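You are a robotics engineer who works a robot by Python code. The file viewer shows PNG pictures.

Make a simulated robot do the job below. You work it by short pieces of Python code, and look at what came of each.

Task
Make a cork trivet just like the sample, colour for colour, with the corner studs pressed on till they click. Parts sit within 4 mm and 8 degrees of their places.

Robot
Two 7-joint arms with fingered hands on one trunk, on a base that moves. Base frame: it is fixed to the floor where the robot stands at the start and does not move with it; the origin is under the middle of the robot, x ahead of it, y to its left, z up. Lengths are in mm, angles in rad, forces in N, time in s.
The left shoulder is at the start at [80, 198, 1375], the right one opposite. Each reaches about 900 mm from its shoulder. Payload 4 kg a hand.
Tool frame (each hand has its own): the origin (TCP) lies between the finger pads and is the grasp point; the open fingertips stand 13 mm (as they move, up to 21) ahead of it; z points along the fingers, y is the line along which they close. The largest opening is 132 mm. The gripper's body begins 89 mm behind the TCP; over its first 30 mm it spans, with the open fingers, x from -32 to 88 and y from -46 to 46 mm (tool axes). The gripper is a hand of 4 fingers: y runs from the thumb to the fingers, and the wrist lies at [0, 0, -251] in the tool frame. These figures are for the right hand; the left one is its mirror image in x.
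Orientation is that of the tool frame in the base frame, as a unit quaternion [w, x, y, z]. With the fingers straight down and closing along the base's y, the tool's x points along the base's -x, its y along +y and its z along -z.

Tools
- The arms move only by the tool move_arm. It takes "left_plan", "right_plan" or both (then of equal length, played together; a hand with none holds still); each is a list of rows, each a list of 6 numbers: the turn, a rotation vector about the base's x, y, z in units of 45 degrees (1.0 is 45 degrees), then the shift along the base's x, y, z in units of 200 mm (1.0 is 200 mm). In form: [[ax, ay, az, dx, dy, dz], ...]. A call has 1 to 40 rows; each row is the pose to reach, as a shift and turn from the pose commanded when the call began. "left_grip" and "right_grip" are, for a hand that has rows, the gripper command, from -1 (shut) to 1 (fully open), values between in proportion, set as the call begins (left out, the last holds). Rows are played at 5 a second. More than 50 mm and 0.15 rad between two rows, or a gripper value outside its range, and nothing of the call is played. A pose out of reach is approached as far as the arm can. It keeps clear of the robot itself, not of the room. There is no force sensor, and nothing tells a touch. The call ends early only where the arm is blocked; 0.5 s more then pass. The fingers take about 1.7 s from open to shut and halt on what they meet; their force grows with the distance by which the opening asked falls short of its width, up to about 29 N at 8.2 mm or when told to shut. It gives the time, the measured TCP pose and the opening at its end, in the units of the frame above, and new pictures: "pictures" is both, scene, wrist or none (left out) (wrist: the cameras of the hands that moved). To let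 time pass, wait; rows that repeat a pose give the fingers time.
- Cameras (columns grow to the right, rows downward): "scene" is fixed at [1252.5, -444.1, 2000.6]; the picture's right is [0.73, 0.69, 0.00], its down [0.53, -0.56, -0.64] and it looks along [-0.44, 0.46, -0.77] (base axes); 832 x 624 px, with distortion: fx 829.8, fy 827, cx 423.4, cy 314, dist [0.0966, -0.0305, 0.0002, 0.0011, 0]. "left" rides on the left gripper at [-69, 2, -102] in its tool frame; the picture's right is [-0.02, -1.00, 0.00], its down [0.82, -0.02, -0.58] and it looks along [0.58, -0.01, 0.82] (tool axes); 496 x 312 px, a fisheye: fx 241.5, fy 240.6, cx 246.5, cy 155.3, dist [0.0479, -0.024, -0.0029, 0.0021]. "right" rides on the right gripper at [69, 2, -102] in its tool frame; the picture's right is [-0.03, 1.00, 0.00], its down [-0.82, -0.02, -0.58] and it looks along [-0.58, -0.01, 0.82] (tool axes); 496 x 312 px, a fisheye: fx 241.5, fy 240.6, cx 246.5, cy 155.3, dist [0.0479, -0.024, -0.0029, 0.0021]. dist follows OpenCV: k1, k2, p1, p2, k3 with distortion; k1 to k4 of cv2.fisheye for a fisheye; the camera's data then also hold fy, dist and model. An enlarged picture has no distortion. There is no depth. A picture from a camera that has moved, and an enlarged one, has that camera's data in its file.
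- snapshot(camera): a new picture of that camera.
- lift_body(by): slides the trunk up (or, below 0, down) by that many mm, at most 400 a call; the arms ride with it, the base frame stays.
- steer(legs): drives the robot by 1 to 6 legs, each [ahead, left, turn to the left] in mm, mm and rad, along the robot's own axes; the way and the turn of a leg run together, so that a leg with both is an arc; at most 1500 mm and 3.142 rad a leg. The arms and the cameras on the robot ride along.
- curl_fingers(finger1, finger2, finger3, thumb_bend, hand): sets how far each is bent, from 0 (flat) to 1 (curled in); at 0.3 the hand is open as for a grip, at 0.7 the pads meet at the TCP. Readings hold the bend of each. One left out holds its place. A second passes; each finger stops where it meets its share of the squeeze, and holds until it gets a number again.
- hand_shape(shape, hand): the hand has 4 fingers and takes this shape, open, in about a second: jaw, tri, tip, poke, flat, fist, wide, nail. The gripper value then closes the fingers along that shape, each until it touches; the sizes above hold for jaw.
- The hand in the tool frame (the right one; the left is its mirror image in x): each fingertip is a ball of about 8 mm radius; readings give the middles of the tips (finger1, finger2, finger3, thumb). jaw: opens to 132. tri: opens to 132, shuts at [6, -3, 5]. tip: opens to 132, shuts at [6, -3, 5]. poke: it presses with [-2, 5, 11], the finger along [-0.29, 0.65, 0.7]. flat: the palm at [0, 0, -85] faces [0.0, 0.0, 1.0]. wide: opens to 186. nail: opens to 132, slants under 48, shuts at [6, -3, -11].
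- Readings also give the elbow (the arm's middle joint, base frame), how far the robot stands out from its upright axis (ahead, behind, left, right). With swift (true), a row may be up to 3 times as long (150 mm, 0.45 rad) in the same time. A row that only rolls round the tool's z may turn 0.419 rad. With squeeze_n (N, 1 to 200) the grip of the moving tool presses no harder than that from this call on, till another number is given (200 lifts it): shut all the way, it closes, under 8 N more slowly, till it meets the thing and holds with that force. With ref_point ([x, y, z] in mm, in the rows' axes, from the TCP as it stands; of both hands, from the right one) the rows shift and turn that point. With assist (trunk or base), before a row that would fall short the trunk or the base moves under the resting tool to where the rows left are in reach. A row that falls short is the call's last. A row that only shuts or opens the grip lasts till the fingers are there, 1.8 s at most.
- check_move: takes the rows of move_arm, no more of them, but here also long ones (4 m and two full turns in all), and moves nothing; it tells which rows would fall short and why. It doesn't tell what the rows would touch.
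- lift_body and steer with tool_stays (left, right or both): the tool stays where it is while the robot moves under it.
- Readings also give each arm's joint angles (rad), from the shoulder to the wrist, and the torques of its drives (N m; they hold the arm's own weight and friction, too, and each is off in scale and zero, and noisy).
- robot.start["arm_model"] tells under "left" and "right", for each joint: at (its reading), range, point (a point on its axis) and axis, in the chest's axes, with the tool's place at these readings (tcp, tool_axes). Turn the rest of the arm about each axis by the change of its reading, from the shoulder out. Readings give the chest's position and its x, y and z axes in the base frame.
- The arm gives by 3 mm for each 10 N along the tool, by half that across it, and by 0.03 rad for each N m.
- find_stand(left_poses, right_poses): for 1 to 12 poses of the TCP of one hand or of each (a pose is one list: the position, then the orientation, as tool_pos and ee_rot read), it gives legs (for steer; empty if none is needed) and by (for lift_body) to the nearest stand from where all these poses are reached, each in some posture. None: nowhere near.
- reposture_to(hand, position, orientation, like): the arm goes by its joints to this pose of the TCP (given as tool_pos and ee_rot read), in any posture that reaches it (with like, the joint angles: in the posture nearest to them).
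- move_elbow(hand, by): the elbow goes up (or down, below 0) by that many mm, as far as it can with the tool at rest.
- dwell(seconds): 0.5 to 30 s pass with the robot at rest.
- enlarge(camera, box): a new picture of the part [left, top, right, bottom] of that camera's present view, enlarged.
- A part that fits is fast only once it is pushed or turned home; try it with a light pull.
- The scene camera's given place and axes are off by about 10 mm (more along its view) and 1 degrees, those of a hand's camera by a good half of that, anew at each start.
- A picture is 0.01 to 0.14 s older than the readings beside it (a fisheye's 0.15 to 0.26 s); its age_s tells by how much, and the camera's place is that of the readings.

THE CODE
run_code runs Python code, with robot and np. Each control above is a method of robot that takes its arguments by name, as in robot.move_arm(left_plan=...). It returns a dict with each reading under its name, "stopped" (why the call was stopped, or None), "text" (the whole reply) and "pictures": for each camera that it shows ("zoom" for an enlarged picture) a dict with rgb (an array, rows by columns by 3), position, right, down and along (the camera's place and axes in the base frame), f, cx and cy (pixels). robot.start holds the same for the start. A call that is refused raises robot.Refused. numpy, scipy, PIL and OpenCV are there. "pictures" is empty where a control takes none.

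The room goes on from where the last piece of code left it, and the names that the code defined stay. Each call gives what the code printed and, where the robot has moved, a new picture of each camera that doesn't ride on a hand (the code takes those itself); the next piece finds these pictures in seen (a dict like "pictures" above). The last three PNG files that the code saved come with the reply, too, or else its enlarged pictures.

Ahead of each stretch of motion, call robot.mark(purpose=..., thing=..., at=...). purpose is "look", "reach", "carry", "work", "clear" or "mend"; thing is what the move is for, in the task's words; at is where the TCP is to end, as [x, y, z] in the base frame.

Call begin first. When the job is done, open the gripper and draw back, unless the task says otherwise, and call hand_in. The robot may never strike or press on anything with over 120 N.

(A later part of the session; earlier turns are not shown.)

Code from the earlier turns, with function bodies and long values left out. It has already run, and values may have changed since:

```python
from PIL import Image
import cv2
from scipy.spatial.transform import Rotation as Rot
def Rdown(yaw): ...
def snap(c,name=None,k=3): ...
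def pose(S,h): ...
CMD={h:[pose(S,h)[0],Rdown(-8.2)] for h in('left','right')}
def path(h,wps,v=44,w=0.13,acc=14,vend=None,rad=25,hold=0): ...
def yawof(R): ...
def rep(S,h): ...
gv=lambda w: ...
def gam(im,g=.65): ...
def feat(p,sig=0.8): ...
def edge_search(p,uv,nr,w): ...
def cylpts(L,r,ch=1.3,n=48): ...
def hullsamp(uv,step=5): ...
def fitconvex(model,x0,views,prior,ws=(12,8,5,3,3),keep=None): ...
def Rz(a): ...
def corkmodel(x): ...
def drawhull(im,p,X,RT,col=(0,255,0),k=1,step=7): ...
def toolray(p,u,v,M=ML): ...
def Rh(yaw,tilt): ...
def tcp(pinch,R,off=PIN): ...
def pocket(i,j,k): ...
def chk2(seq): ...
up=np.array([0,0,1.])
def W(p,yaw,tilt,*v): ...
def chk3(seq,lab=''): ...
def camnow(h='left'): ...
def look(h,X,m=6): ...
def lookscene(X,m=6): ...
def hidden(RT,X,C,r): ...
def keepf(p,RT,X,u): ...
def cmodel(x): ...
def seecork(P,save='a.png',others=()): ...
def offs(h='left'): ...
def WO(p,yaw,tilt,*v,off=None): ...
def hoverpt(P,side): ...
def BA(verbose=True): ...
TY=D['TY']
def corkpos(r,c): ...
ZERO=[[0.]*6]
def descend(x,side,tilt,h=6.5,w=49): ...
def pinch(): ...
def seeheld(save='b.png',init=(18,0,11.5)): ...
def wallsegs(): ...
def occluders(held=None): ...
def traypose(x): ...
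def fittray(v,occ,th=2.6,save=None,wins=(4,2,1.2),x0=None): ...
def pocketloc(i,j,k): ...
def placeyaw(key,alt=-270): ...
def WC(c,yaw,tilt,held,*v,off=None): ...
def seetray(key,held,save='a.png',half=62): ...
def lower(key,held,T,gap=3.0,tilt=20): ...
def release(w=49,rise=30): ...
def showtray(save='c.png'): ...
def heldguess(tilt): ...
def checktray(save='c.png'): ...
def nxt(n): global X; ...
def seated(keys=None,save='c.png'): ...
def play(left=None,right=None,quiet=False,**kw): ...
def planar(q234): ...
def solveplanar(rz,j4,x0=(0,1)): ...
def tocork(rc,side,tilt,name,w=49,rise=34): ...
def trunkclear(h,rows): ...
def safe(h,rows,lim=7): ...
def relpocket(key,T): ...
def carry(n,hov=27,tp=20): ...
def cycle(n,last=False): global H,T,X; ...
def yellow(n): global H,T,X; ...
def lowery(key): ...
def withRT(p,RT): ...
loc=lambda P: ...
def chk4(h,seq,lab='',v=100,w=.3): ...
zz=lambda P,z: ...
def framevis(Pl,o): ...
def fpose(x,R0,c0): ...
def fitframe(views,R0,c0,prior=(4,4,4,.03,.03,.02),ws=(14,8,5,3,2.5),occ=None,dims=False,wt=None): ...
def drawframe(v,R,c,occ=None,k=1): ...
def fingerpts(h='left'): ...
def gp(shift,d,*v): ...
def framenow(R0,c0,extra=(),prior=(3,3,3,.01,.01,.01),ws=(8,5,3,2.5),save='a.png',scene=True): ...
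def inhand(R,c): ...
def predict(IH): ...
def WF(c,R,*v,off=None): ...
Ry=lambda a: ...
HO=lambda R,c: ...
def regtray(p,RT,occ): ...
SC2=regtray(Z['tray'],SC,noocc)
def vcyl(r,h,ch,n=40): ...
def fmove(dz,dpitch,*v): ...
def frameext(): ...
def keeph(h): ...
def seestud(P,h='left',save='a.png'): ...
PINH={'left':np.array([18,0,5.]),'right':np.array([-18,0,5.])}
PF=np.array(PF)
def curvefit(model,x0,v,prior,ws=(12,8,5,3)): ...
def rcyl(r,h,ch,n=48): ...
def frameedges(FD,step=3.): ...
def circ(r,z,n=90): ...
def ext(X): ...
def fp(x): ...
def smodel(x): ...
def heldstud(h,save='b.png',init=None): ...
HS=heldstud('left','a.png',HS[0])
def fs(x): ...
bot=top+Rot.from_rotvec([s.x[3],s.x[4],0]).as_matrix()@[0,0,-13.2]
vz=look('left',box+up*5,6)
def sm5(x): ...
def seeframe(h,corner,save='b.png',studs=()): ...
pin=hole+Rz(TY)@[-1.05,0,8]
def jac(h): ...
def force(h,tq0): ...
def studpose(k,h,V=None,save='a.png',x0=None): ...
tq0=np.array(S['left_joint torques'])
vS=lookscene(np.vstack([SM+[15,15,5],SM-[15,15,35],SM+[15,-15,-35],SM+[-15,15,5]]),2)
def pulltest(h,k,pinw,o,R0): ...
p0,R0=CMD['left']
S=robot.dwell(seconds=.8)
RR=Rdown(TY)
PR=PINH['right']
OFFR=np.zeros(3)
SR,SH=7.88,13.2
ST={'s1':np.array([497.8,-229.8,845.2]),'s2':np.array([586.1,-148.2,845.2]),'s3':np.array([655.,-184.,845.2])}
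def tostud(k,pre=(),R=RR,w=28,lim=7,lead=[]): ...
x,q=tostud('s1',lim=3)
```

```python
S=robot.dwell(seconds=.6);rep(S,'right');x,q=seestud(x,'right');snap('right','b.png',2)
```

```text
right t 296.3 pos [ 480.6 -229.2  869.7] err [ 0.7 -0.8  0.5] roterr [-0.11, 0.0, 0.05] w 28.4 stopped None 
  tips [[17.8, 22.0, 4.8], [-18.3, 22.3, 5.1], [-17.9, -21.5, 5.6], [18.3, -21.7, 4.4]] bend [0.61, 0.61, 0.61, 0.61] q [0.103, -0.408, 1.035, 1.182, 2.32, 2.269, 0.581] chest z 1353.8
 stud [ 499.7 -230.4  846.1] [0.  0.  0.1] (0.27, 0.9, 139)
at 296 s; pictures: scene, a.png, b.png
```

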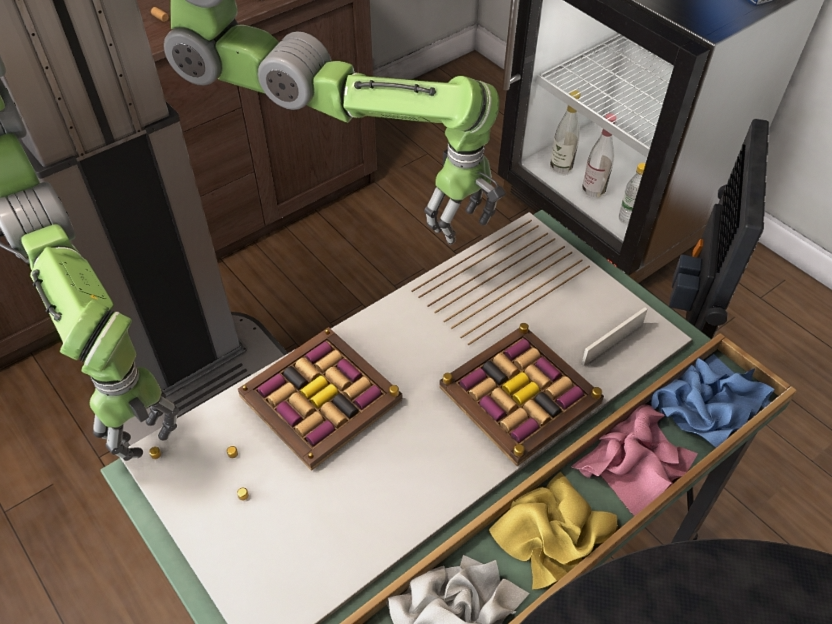

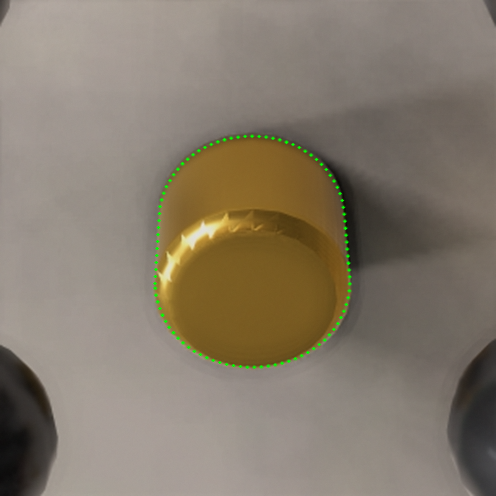

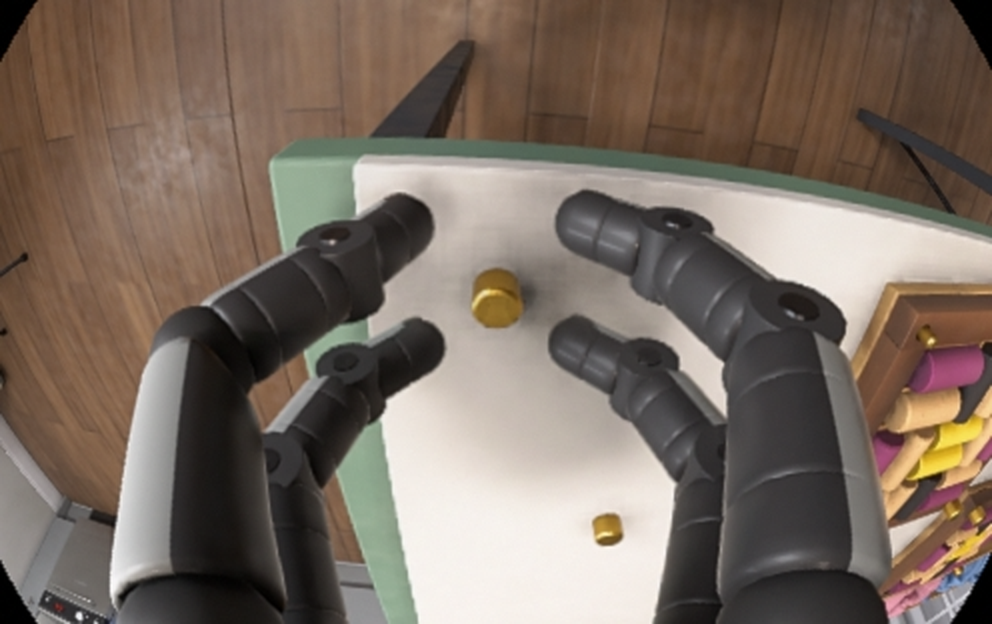

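```python
def pickstud(x,k,Rpick,Rplace,via=()):
    o=offs('right')
    play(right=path('right',[(x+up*8-Rpick@PR+o,Rpick,10),(x-up*2.8-Rpick@PR+o,Rpick,5)],rad=2,acc=7),quiet=True)
    tp=PF[k]+up*(10.4+12.5);p0=CMD['right'][0]
    robot.mark(purpose='carry',thing='corner stud',at=(PF[k]+up*7-Rplace@PR).tolist())
    wp=[(p0+up*46,Rpick,18)]+list(via)+[(tp+up*14-Rplace@PR+OFFR,Rplace),(tp-Rplace@PR+OFFR,Rplace,8)]
    play(right=safe('right',ZERO*2+path('right',wp,rad=22,hold=5)),right_grip=gv(10))
def aim(k,studs):
    global HS,pin,bot,vz
    h='right';HS=heldstud(h,'b.png');Rf,cf=seeframe(h,k,'c.png',studs=studs);hole=HO(Rf,cf)[k];p,R=pose(S,h)
    vz=look(h,np.array([PF[k]+[a,b,z] for a in(-12,12) for b in(-12,12) for z in(-9,24)]),1)
    x=HS[0];top=p+R@x[:3];bot=p+R@(x[:3]+[0,0,SH/2]+Rot.from_euler('xy',x[3:5],degrees=True).as_matrix()@[0,0,SH/2])
    sC=np.array([p+R@(x[:3]+[0,0,z]) for z in(4,9)])
    kp=lambda p_,RT,X,u:(X[:,2]>hole[2]+1.5)&~hidden(RT,X,sC,np.array([9.,9]))
    y,q=fitconvex(lambda y:vcyl(y[2],9,1.4)+np.r_[y[:2],hole[2]+7.9],np.r_[(hole+Rz(TY)@[-.9,0,0])[:2],2.95],[vz],[.7,.7,.1],ws=(10,6,4,3),keep=kp)
    pin=np.r_[y[:2],hole[2]+7.9];print(' pin-hole',(pin-hole)@Rz(TY),'r',y[2].round(2),q,'pin-bottom',(pin-bot)@Rz(TY))
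    im=gam(vz[0]['rgb'],.8);drawhull(im,vz[0],vcyl(y[2],9,1.4)+pin,vz[1],step=9);Image.fromarray(im).resize((992,992),Image.BICUBIC).save('a.png')
pickstud(x,3,RR,RR);aim(3,[2])
```

```text
right t 302.9 pos [512.4 113.9 890.4] err [-1.   0.2  0.1] roterr [-0.11, 0.0, 0.05] w 9.9 stopped None 
  tips [[17.5, 12.6, 5.1], [-18.2, 13.8, 5.2], [-18.4, -14.4, 5.1], [17.3, -12.5, 5.4]] bend [0.67, 0.67, 0.66, 0.67] q [-0.723, 0.072, 0.738, 1.018, 2.293, 2.307, 1.381] chest z 1356.9
 held stud [-16.4  -0.    0.4  -1.8  -0. ] (0.44, 0.87, 99)
 frame d [ 0.3 -1.  -0.1] [-0.02, -0.0, 0.07] (0.25, 0.92, [25, 156])
 pin-hole [-0.8 -0.3  7.9] r 3.05 (0.26, 0.88, 16) pin-bottom [  2.6  -1.4 -14.2]
at 303 s; pictures: scene, b.png, c.png, a.png
```

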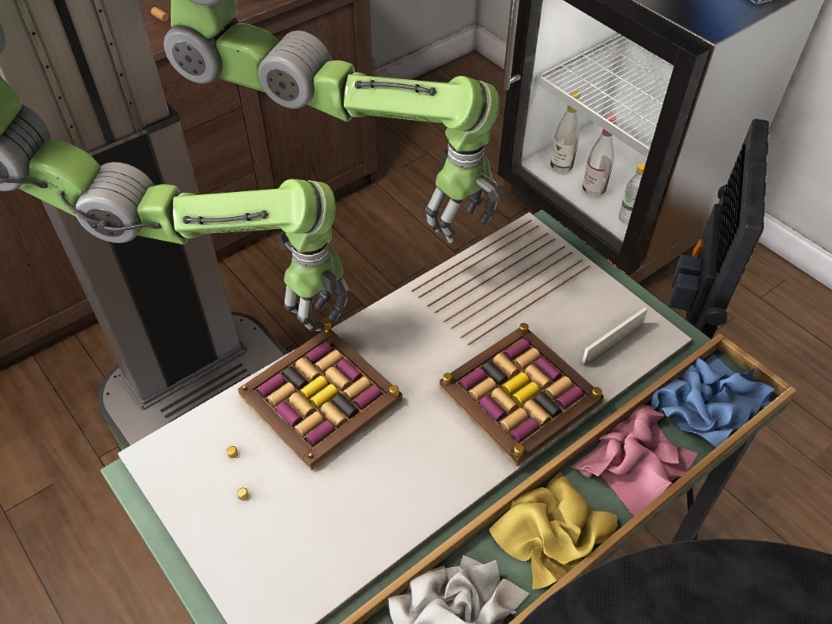

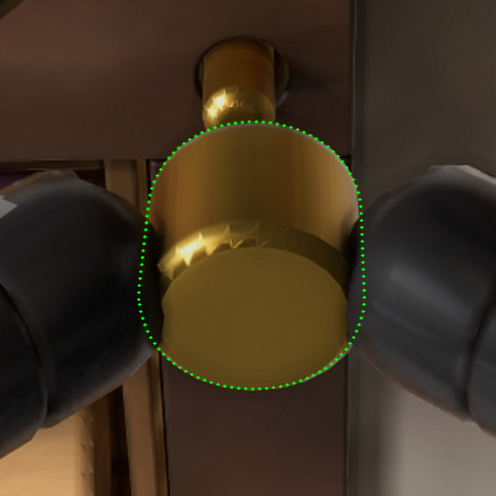

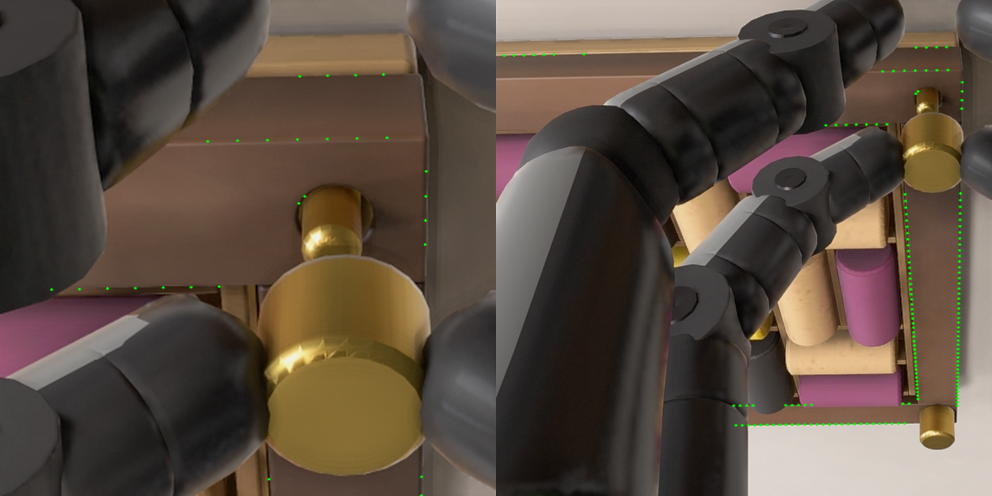

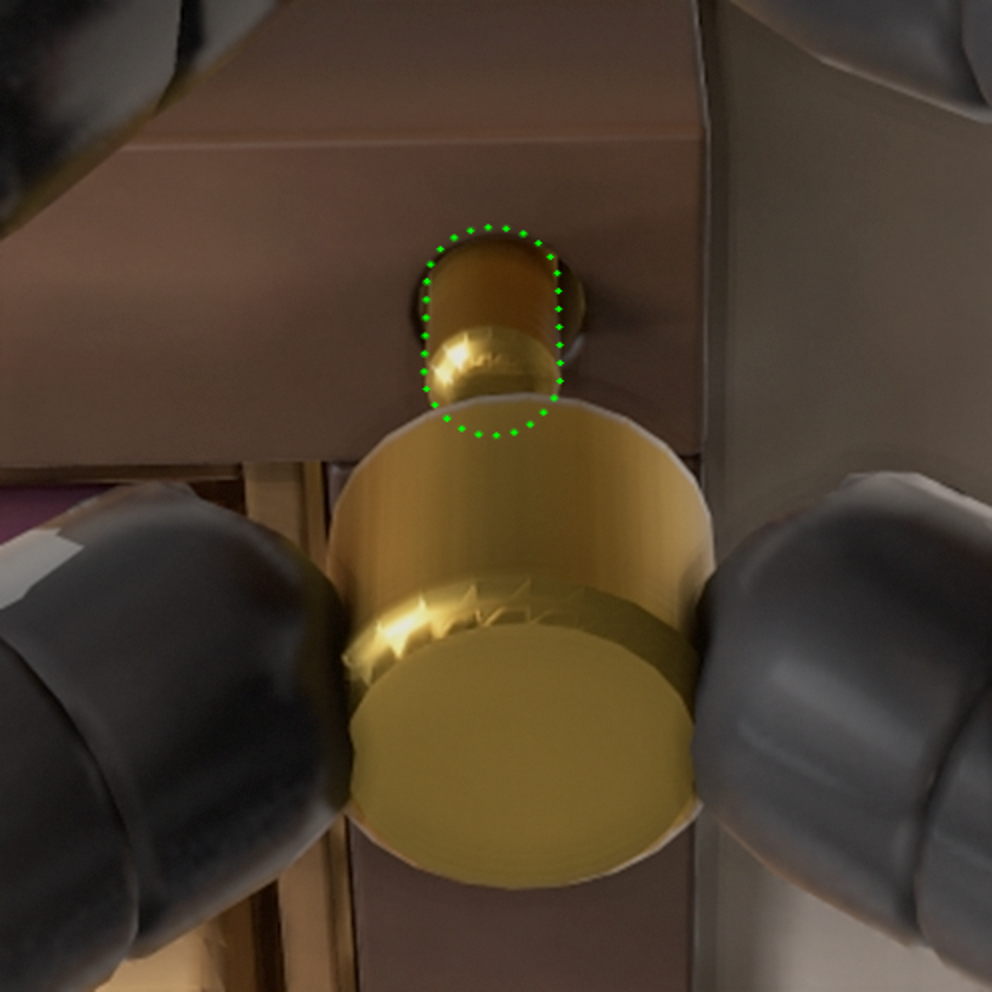

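```python
def aim2(k,save='a.png'):
    global bot,vS
    h='right';p,R=pose(S,h)
    vS=lookscene(np.array([PF[k]+[a,b,z] for a in(-12,12) for b in(-12,12) for z in(-10,30)]),1)
    occ=fingerpts(h);top0=p+R@np.r_[PR[:2],2.2]
    # pin in the scene camera: registers that camera on the pin as the hand camera sees it
    RT=(SC2[0],SC2[1]+pin-PF[k]-[0,0,.4]);sC=np.array([top0-up*z for z in(4,9)])
    kp=lambda p_,RT,X,u:(X[:,2]>pin[2]-6.5)&~hidden(RT,X,sC,np.array([9.,9]))&~hidden(RT,X,*occ)
    y,q=fitconvex(lambda y:vcyl(2.95,9,1.4)+y,pin,[(vS[0],RT)],[1,1,1],ws=(14,9,6,4),keep=kp);print(' pin in scene',y-pin,q)
    RT=(RT[0],RT[1]-(y-pin))
    m=lambda x:(rcyl(x[5],x[6],1.6)+[0,0,x[6]/2])@Rot.from_rotvec([x[3],x[4],0]).as_matrix().T+x[:3]
    kp=lambda p_,RT,X,u:((np.abs(((X-p)@R)[:,1])<6)|(X[:,2]<top0[2]-8.5))&~hidden(RT,X,occ[0],occ[1]-1.3)
    x,q=fitconvex(m,np.r_[top0-up*6.7,0,0,7.9,13.4],[vz,(vS[0],RT)],[2,2,2,.02,.03,.15,.3],ws=(25,16,10,6,4),keep=kp)
    bot=x[:3]+Rot.from_rotvec([x[3],x[4],0]).as_matrix()@[0,0,-x[6]/2]
    print(' stud top in tool',R.T@(x[:3]+up*x[6]/2-p),np.degrees(x[3:5]),x[5:].round(2).tolist(),q,'pin-bottom',(pin-bot)@Rz(TY))
    ims=[]
    for p_,T_ in(vz,(vS[0],RT)): im=gam(p_['rgb'],.7);drawhull(im,p_,m(x),T_,step=12);drawhull(im,p_,vcyl(2.95,9,1.4)+pin,T_,(255,0,0),step=12);ims.append(cv2.resize(im,None,fx=627/im.shape[0],fy=627/im.shape[0]))
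    Image.fromarray(np.hstack(ims)).save(save)
aim2(3)
```

```text
pin in scene [ 0.4 -0.1 -0.2] (0.28, 0.89, 28)
 stud top in tool [-18.8  -0.4   3. ] [6.8 6.8] [7.95, 13.78] (0.46, 0.76, 154) pin-bottom [  1.1  -1.5 -11.2]
at 303 s; pictures: a.png
```

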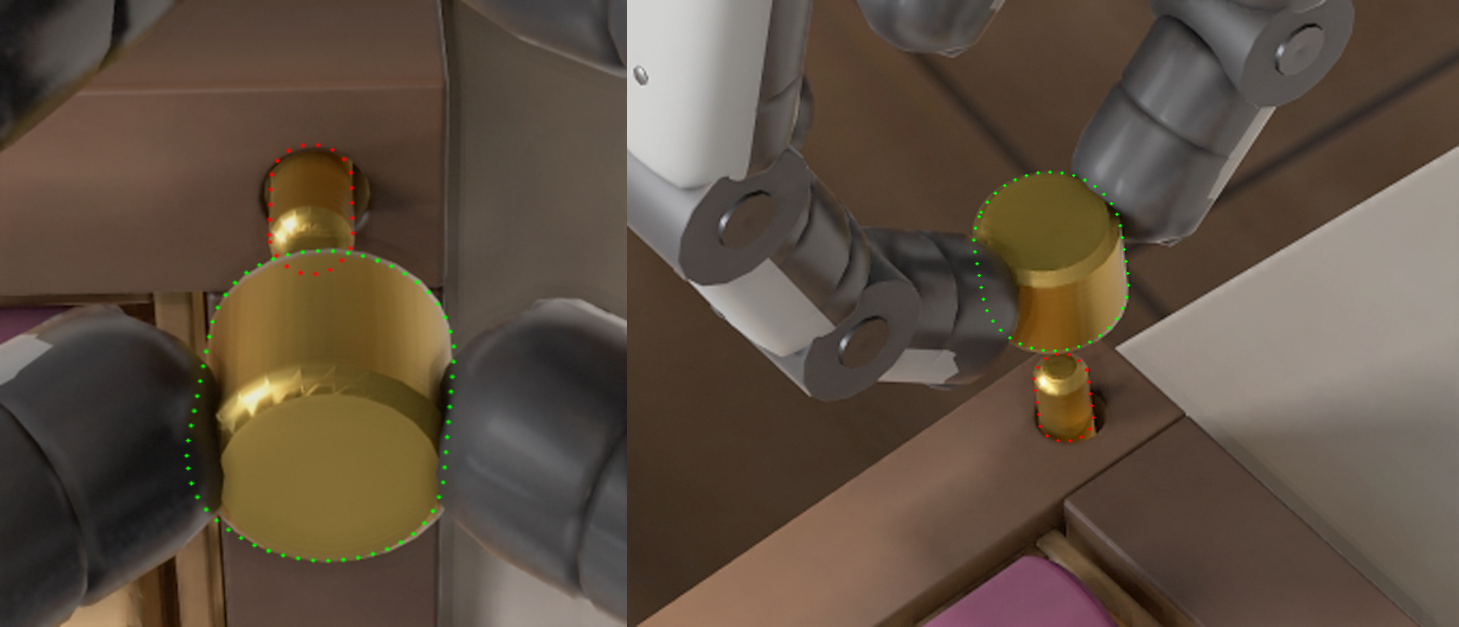

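```python
def aim2(k,save='a.png'):
    global bot,vS
    h='right';p,R=pose(S,h)
    vS=lookscene(np.array([PF[k]+[a,b,z] for a in(-12,12) for b in(-12,12) for z in(-10,30)]),1)
    occ=fingerpts(h);top0=p+R@np.r_[PR[:2],2.2]
    RT=(SC2[0],SC2[1]+pin-PF[k]-[0,0,.4]);sC=np.array([top0-up*z for z in(4,9)])
    kp=lambda p_,RT,X,u:(X[:,2]>pin[2]-6.5)&~hidden(RT,X,sC,np.array([9.,9]))&~hidden(RT,X,*occ)
    y,q=fitconvex(lambda y:vcyl(2.95,9,1.4)+y,pin,[(vS[0],RT)],[1,1,1],ws=(14,9,6,4),keep=kp);print(' pin in scene',y-pin,q)
    RT=(RT[0],RT[1]-(y-pin))
    m=lambda x:rcyl(x[3],x[4],1.6)+[0,0,x[4]/2]+x[:3]
    kp=lambda p_,RT,X,u:((np.abs(((X-p)@R)[:,1])<6)|(X[:,2]<top0[2]-8.5))&~hidden(RT,X,occ[0],occ[1]-1.3)
    x,q=fitconvex(m,np.r_[top0-up*6.7,7.9,13.4],[vz,(vS[0],RT)],[2,2,2,.15,.3],ws=(25,16,10,6,4),keep=kp)
    bot=x[:3]-up*6.6
    print(' stud top in tool',R.T@(x[:3]+up*6.6-p),x[3:].round(2).tolist(),q,'pin-bottom',(pin-bot)@Rz(TY))
    ims=[]
    for p_,T_ in(vz,(vS[0],RT)): im=gam(p_['rgb'],.7);drawhull(im,p_,m(x),T_,step=12);drawhull(im,p_,vcyl(2.95,9,1.4)+pin,T_,(255,0,0),step=12);ims.append(cv2.resize(im,None,fx=627/im.shape[0],fy=627/im.shape[0]))
    Image.fromarray(np.hstack(ims)).save(save)
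aim2(3)
```

```text
pin in scene [ 0.4 -0.1 -0.2] (0.31, 0.82, 28)
 stud top in tool [-18.7  -0.1   3.5] [7.98, 13.72] (0.62, 0.65, 148) pin-bottom [  0.3  -1.1 -11.2]
at 303 s; pictures: a.png
```

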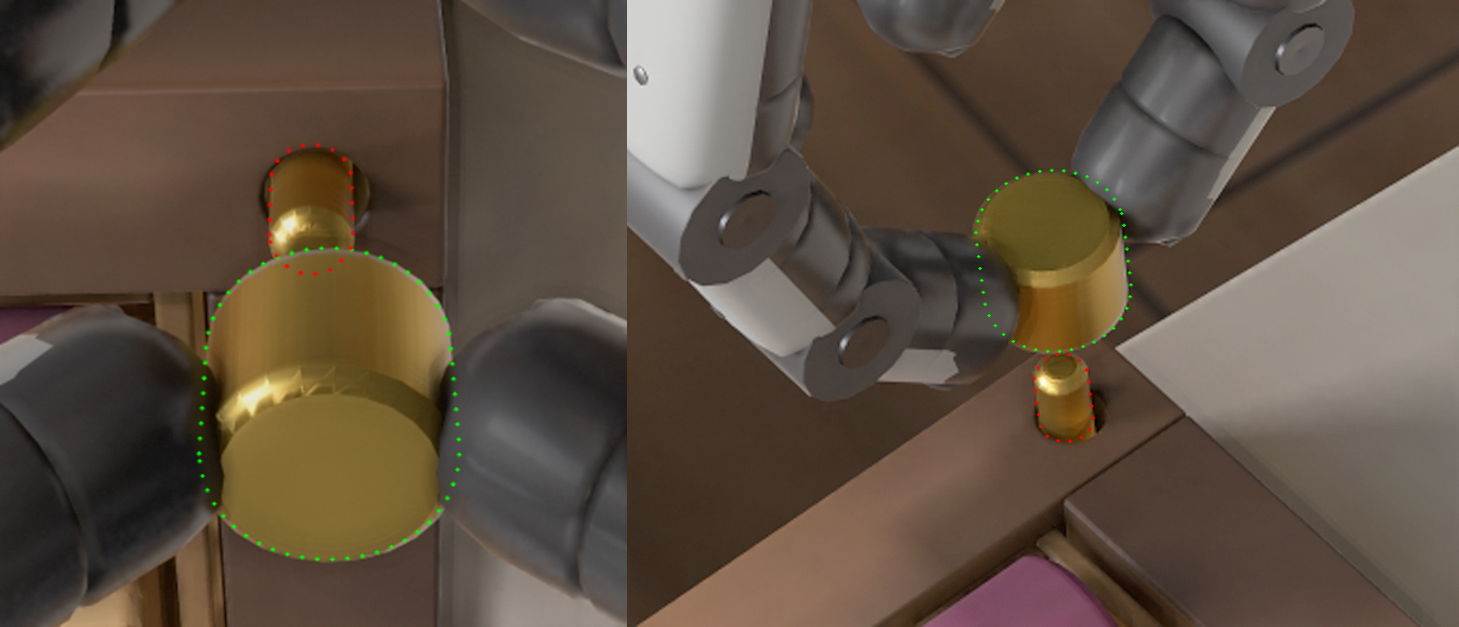

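```python
SR,SH=8.0,13.7
def seton(k,eng=4.5):
    global tq0
    h='right';p0,R0=CMD[h];d=pin-bot;PZ=p0+d;tq0=np.array(S[h+'_joint torques'])
    robot.mark(purpose='work',thing='corner stud',at=(PZ-up*eng).tolist())
    play(right=path(h,[(PZ+up*4,R0,5),(PZ-up*eng,R0,2.5)],rad=1,acc=4,hold=3));print('force',force(h,tq0))
    box=np.array([PF[k]+[a,b,z] for a in(-16,16) for b in(-16,16) for z in(-14,20)])
    Image.fromarray(np.hstack([cv2.resize(gam(look(h,box,1)[0]['rgb'],.7),(627,627)),gam(lookscene(box,1)[0]['rgb'],.7)])).save('a.png')
seton(3)
```

```text
right t 304.6 pos [513.  112.6 874.5] err [-0.6  0.  -0.1] roterr [-0.11, 0.0, 0.05] w 9.8 stopped None 
  tips [[17.5, 12.6, 5.1], [-18.1, 14.3, 5.5], [-17.2, -13.4, 4.9], [17.3, -12.5, 5.4]] bend [0.67, 0.66, 0.67, 0.67] q [-0.717, 0.079, 0.691, 1.023, 2.334, 2.246, 1.414] chest z 1356.9
force 1.3968181371558084
at 305 s; pictures: scene, a.png
```

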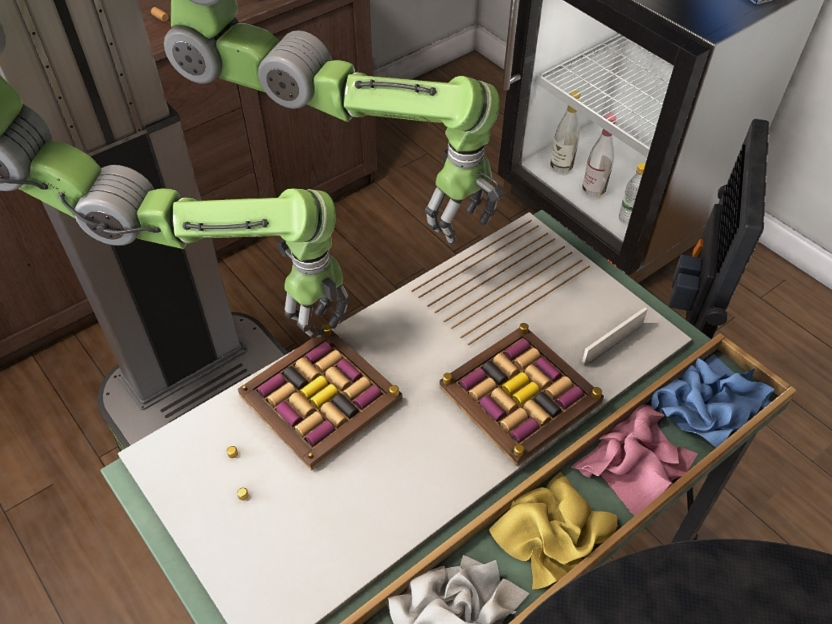

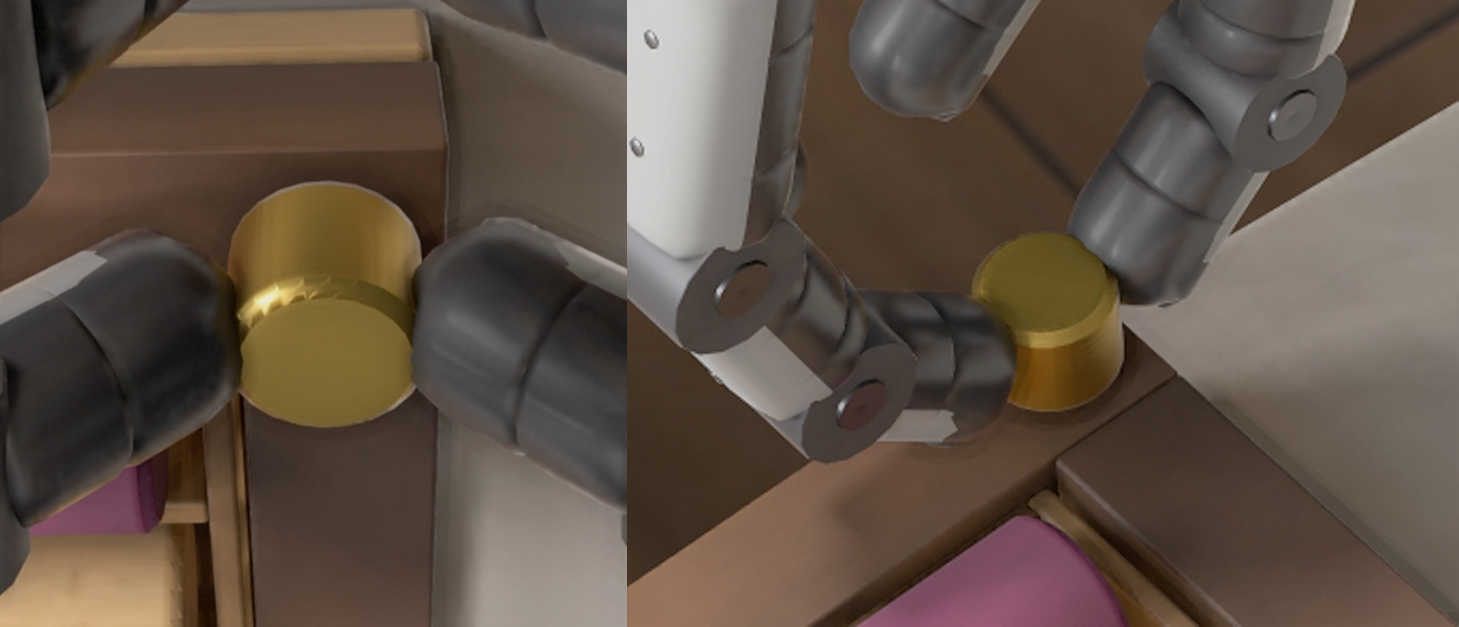

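```python
def scenestud(k,save='a.png'):
    box=np.array([PF[k]+[a,b,z] for a in(-16,16) for b in(-16,16) for z in(-14,20)]);v=(lookscene(box,1)[0],SC2);occ=fingerpts('right')
    m=lambda x:rcyl(8,13.7,1.6)+x;c0=PF[k]+Rz(TY)@[.5,0,5.5]
    x,q=fitconvex(m,c0,[v],[.4,.4,3],ws=(25,16,10,6,4),keep=lambda p,RT,X,u:~hidden(RT,X,occ[0],occ[1]-1.3));print(' stud top over frame',(x-zz(PF[k],854.8))@Rz(TY),q)
    im=gam(v[0]['rgb'],.7);drawhull(im,v[0],m(x),v[1],step=14)
    Image.fromarray(np.hstack([cv2.resize(gam(look('right',box,1)[0]['rgb'],.7),(627,627)),im])).save(save);return x
p0,R0=CMD['right'];robot.mark(purpose='work',thing='corner stud',at=(p0-up*7).tolist())
play(right=path('right',[(p0-up*7,R0,2.5)],acc=4,hold=3));print('force',force('right',tq0));x=scenestud(3)
```

```text
right t 305.9 pos [513.7 112.5 869.9] err [ 0.1 -0.1  2.3] roterr [-0.24, -0.33, 0.05] w 10.4 stopped None 
  tips [[17.5, 12.6, 5.1], [-18.4, 13.7, 4.6], [-17.2, -13.4, 4.9], [17.3, -12.5, 5.4]] bend [0.67, 0.67, 0.67, 0.67] q [-0.719, 0.086, 0.675, 1.023, 2.344, 2.224, 1.429] chest z 1356.5
force 5.024220399620802
 stud top over frame [ 0.2 -0.1 12.6] (0.6, 0.65, 69)
at 306 s; pictures: scene, a.png
```

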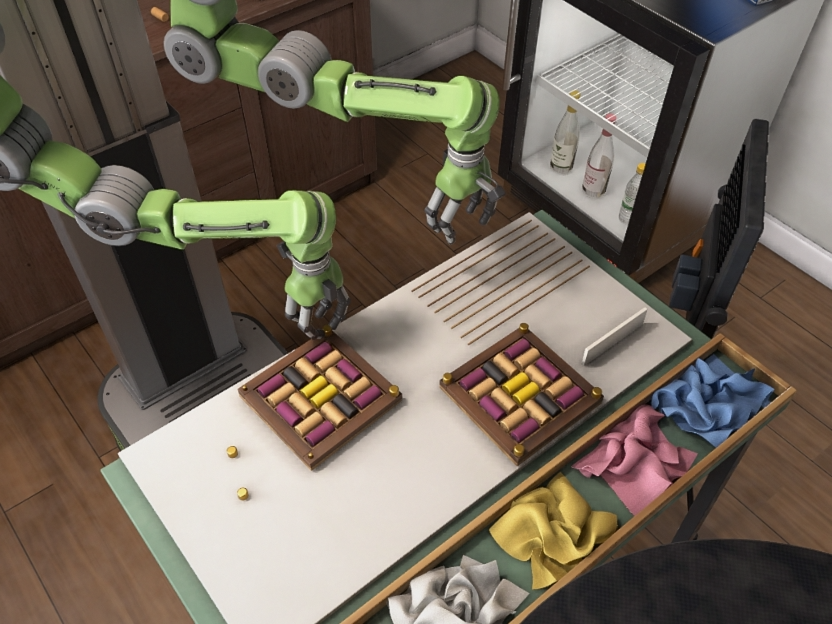

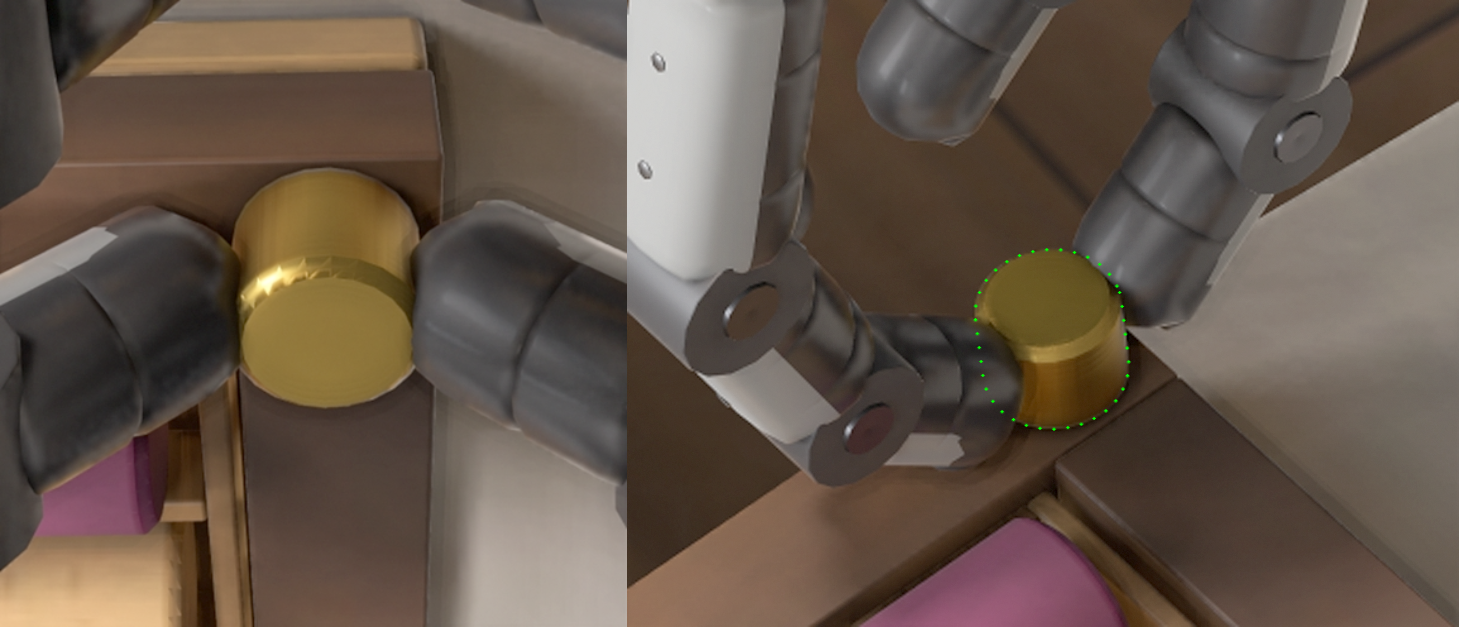

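```python
robot.mark(purpose='work',thing='corner stud',at=(p0-up*11).tolist())
play(right=path('right',[(p0-up*11,R0,2.5)],acc=4,hold=1));print('force',force('right',tq0));x=scenestud(3,'b.png')
robot.mark(purpose='work',thing='corner stud',at=(p0+up*.5).tolist())
play(right=path('right',[(p0+up*.5,R0,3)],acc=4,hold=3));print('force',force('right',tq0));x=scenestud(3)
```

```text
right t 306.9 pos [514.4 112.5 869.8] err [ 0.8 -0.1  6.2] roterr [-0.26, -0.68, 0.05] w 10.3 stopped None 
  tips [[17.5, 12.6, 5.1], [-17.5, 12.5, 4.7], [-17.2, -13.4, 4.9], [17.3, -12.5, 5.4]] bend [0.67, 0.67, 0.67, 0.67] q [-0.723, 0.089, 0.668, 1.023, 2.346, 2.217, 1.438] chest z 1356.8
force 9.263645184551258
 stud top over frame [ 0.3 -0.  12.7] (0.44, 0.7, 69)
right t 308.6 pos [512.6 111.7 872. ] err [-1.  -0.9 -3.1] roterr [-0.22, 0.12, 0.16] w 9.7 stopped None 
  tips [[17.5, 12.6, 5.1], [-17.5, 12.5, 4.7], [-18.2, -14.2, 5.4], [17.3, -12.5, 5.4]] bend [0.67, 0.67, 0.66, 0.67] q [-0.719, 0.079, 0.691, 1.025, 2.33, 2.251, 1.412] chest z 1357.1
force -1.8632641052164738
 stud top over frame [-11.9   6.   -1.6] (0.35, 0.95, 60)
at 309 s; pictures: scene, b.png, a.png
```

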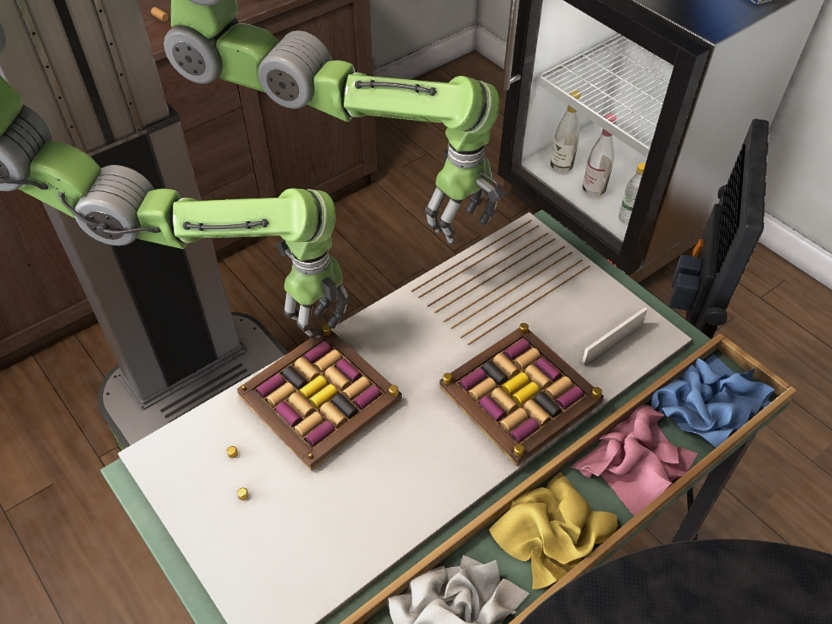

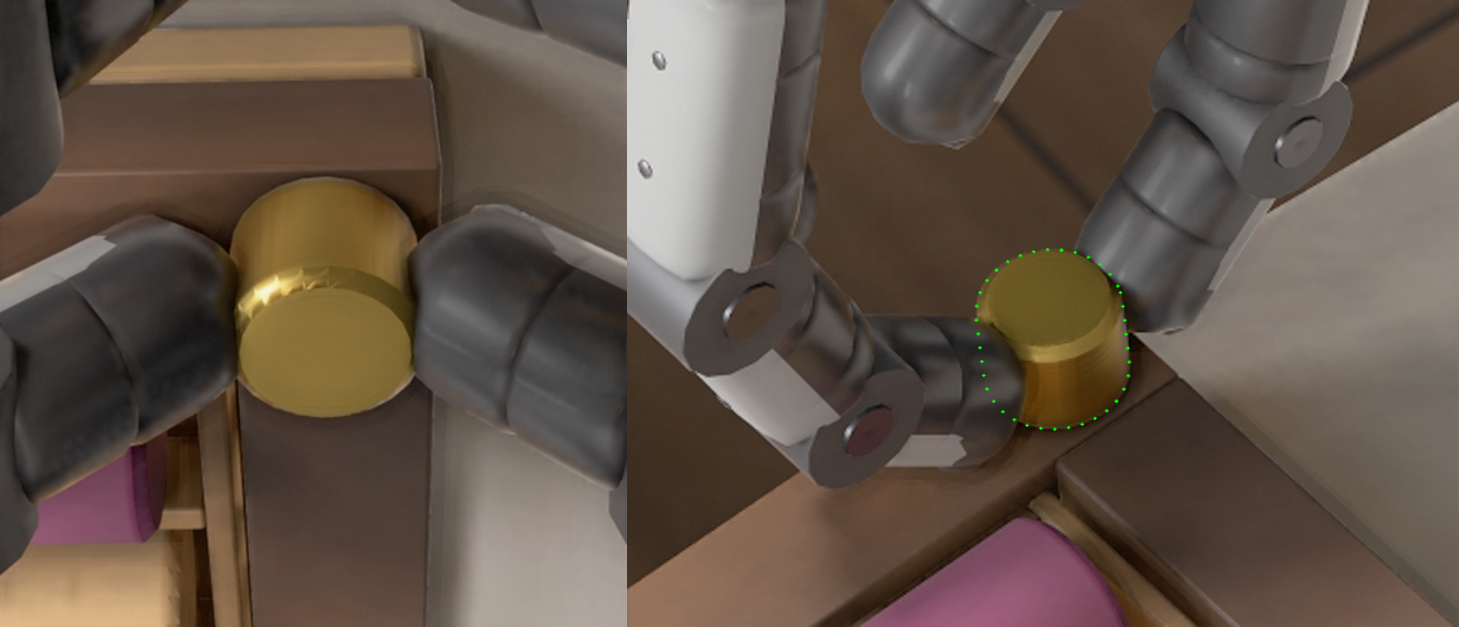

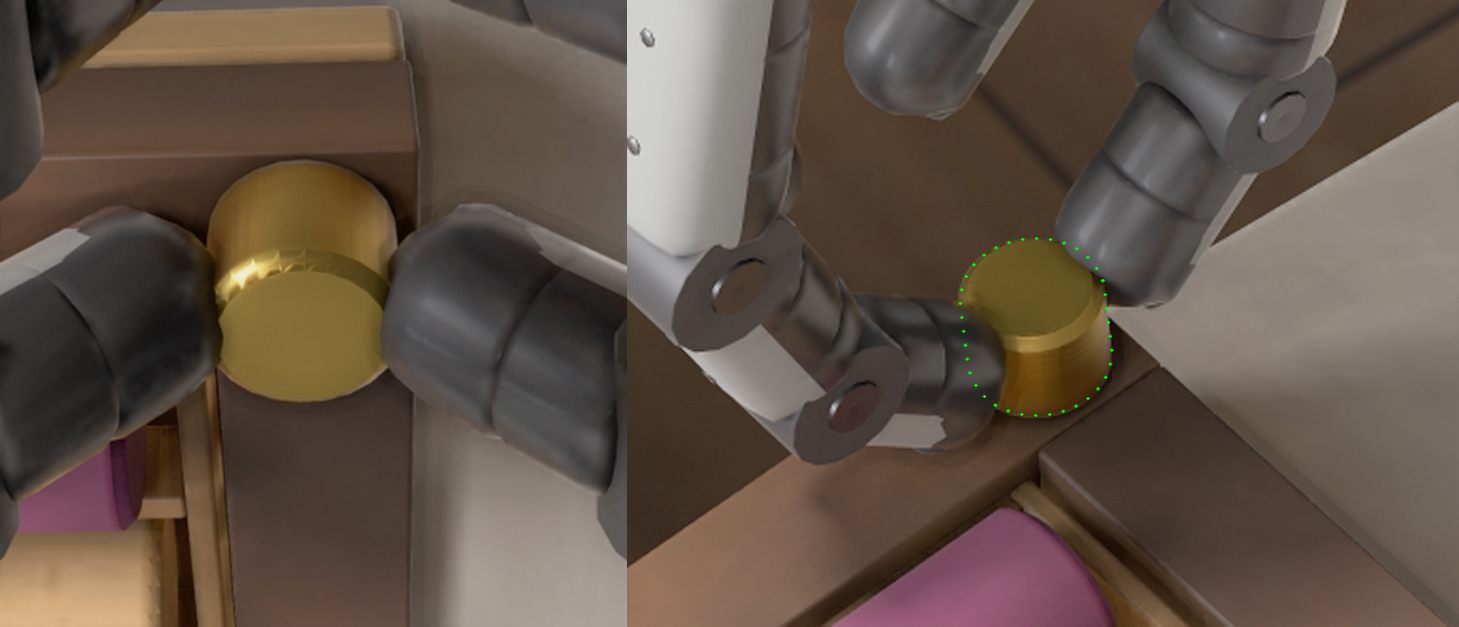

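```python
import inspect
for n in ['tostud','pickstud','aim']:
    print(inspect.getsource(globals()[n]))
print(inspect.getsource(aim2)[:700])
print(CMD['right'], p0, R0, ZERO, RR, pose(S,'right'), S['right_width'])
```

```text
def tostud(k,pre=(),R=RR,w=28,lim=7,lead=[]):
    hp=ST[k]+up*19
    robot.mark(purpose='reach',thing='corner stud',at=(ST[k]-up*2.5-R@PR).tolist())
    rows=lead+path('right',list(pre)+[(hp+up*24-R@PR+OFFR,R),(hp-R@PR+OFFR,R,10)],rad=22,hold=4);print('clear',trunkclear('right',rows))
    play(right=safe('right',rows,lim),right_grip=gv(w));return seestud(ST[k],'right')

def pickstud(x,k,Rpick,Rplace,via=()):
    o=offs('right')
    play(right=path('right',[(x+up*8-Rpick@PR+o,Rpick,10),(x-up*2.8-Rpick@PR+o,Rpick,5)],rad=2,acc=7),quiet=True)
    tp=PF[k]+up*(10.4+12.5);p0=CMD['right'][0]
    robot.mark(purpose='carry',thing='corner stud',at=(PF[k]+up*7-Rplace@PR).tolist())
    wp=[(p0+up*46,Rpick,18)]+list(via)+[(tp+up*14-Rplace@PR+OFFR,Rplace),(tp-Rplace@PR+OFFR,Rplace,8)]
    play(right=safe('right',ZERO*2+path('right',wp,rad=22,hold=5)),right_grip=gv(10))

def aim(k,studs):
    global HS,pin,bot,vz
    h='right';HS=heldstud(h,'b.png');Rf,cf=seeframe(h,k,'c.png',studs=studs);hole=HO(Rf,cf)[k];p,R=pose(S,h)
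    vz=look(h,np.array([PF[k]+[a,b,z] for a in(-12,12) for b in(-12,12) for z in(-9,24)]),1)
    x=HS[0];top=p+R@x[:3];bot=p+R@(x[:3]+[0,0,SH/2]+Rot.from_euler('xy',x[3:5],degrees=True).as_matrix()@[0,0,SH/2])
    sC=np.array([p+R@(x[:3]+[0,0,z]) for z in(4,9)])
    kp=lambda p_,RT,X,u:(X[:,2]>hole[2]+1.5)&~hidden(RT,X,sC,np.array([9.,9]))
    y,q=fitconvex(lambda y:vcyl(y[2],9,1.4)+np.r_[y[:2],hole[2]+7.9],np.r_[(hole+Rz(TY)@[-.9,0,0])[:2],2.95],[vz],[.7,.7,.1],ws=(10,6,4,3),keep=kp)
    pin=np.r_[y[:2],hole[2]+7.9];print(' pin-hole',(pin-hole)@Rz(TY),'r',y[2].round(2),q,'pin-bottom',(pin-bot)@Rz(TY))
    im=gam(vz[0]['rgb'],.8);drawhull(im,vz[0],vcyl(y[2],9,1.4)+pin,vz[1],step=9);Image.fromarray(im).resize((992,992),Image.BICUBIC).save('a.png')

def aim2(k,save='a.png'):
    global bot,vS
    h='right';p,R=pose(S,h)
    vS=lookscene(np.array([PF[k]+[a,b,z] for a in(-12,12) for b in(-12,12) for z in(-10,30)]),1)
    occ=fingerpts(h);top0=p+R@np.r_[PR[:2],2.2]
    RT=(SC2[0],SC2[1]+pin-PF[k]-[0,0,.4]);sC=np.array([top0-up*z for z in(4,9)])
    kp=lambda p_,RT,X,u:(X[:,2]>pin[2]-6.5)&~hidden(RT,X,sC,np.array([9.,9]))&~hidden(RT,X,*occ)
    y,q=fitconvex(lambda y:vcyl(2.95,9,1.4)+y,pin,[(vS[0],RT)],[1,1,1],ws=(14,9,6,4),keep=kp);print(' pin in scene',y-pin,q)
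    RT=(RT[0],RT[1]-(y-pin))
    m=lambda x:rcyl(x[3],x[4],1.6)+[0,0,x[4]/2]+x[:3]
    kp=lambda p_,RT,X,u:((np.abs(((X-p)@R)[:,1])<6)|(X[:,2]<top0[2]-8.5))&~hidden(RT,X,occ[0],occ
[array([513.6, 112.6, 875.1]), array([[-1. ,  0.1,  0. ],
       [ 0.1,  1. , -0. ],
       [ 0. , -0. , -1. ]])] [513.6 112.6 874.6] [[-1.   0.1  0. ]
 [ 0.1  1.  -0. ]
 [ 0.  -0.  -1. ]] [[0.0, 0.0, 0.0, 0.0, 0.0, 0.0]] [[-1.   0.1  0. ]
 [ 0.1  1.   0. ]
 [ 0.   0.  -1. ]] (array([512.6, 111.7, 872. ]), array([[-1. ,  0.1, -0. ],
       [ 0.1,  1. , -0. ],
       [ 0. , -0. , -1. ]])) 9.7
at 309 s; pictures: none, as the robot has not moved
```

```python
robot.mark(purpose='clear',thing='corner stud',at=(p0-up*4.5).tolist())
play(right=path('right',[(p0-up*4.5,R0,2.5)],acc=4,hold=1));print('force',force('right',tq0))
x,q=tostud('s2',pre=[(CMD['right'][0]+up*35,RR,14)],lead=ZERO*2,w=28)
print(S['right_width'],[ (k,S[k]) for k in S if 'finger' in k or 'tip' in k][:6])
v=checktray()
```

```text
right t 309.7 pos [511.7 110.9 870.9] err [-1.9 -1.7  0.8] roterr [-0.11, 0.0, 0.16] w 10.4 stopped None 
  tips [[17.5, 12.6, 5.1], [-17.5, 12.5, 4.7], [-18.4, -12.5, 5.2], [17.3, -12.5, 5.4]] bend [0.67, 0.67, 0.67, 0.67] q [-0.719, 0.08, 0.681, 1.026, 2.34, 2.236, 1.422] chest z 1357.1
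force 1.6884837196433844
clear 74.45962879105107
right t 313.9 pos [ 567.8 -147.2  868.9] err [-0.4 -0.4 -0.3] roterr [-0.23, -0.11, -0.06] w 27.6 stopped None 
  tips [[17.7, 21.9, 5.0], [-17.8, 22.1, 4.7], [-18.6, -21.6, 4.9], [18.0, -22.7, 5.6]] bend [0.61, 0.62, 0.62, 0.62] q [-0.127, -0.033, 0.805, 1.007, 2.349, 2.222, 0.84] chest z 1357.6
 stud [ 587.9 -148.3  842.5] [ 1.8 -0.1 -2.7] (0.49, 0.89, 139)
27.6 [('left_fingertips', [[-18.1, 37.4, 4.7], [18.3, 38.4, 4.5], [18.5, -38.2, 6.3], [-18.6, -38.3, 4.5]]), ('right_fingertips', [[17.7, 21.9, 5.0], [-17.8, 22.1, 4.7], [-18.6, -21.6, 4.9], [18.0, -22.7, 5.6]])]
at 314 s; pictures: scene, a.png, c.png
```

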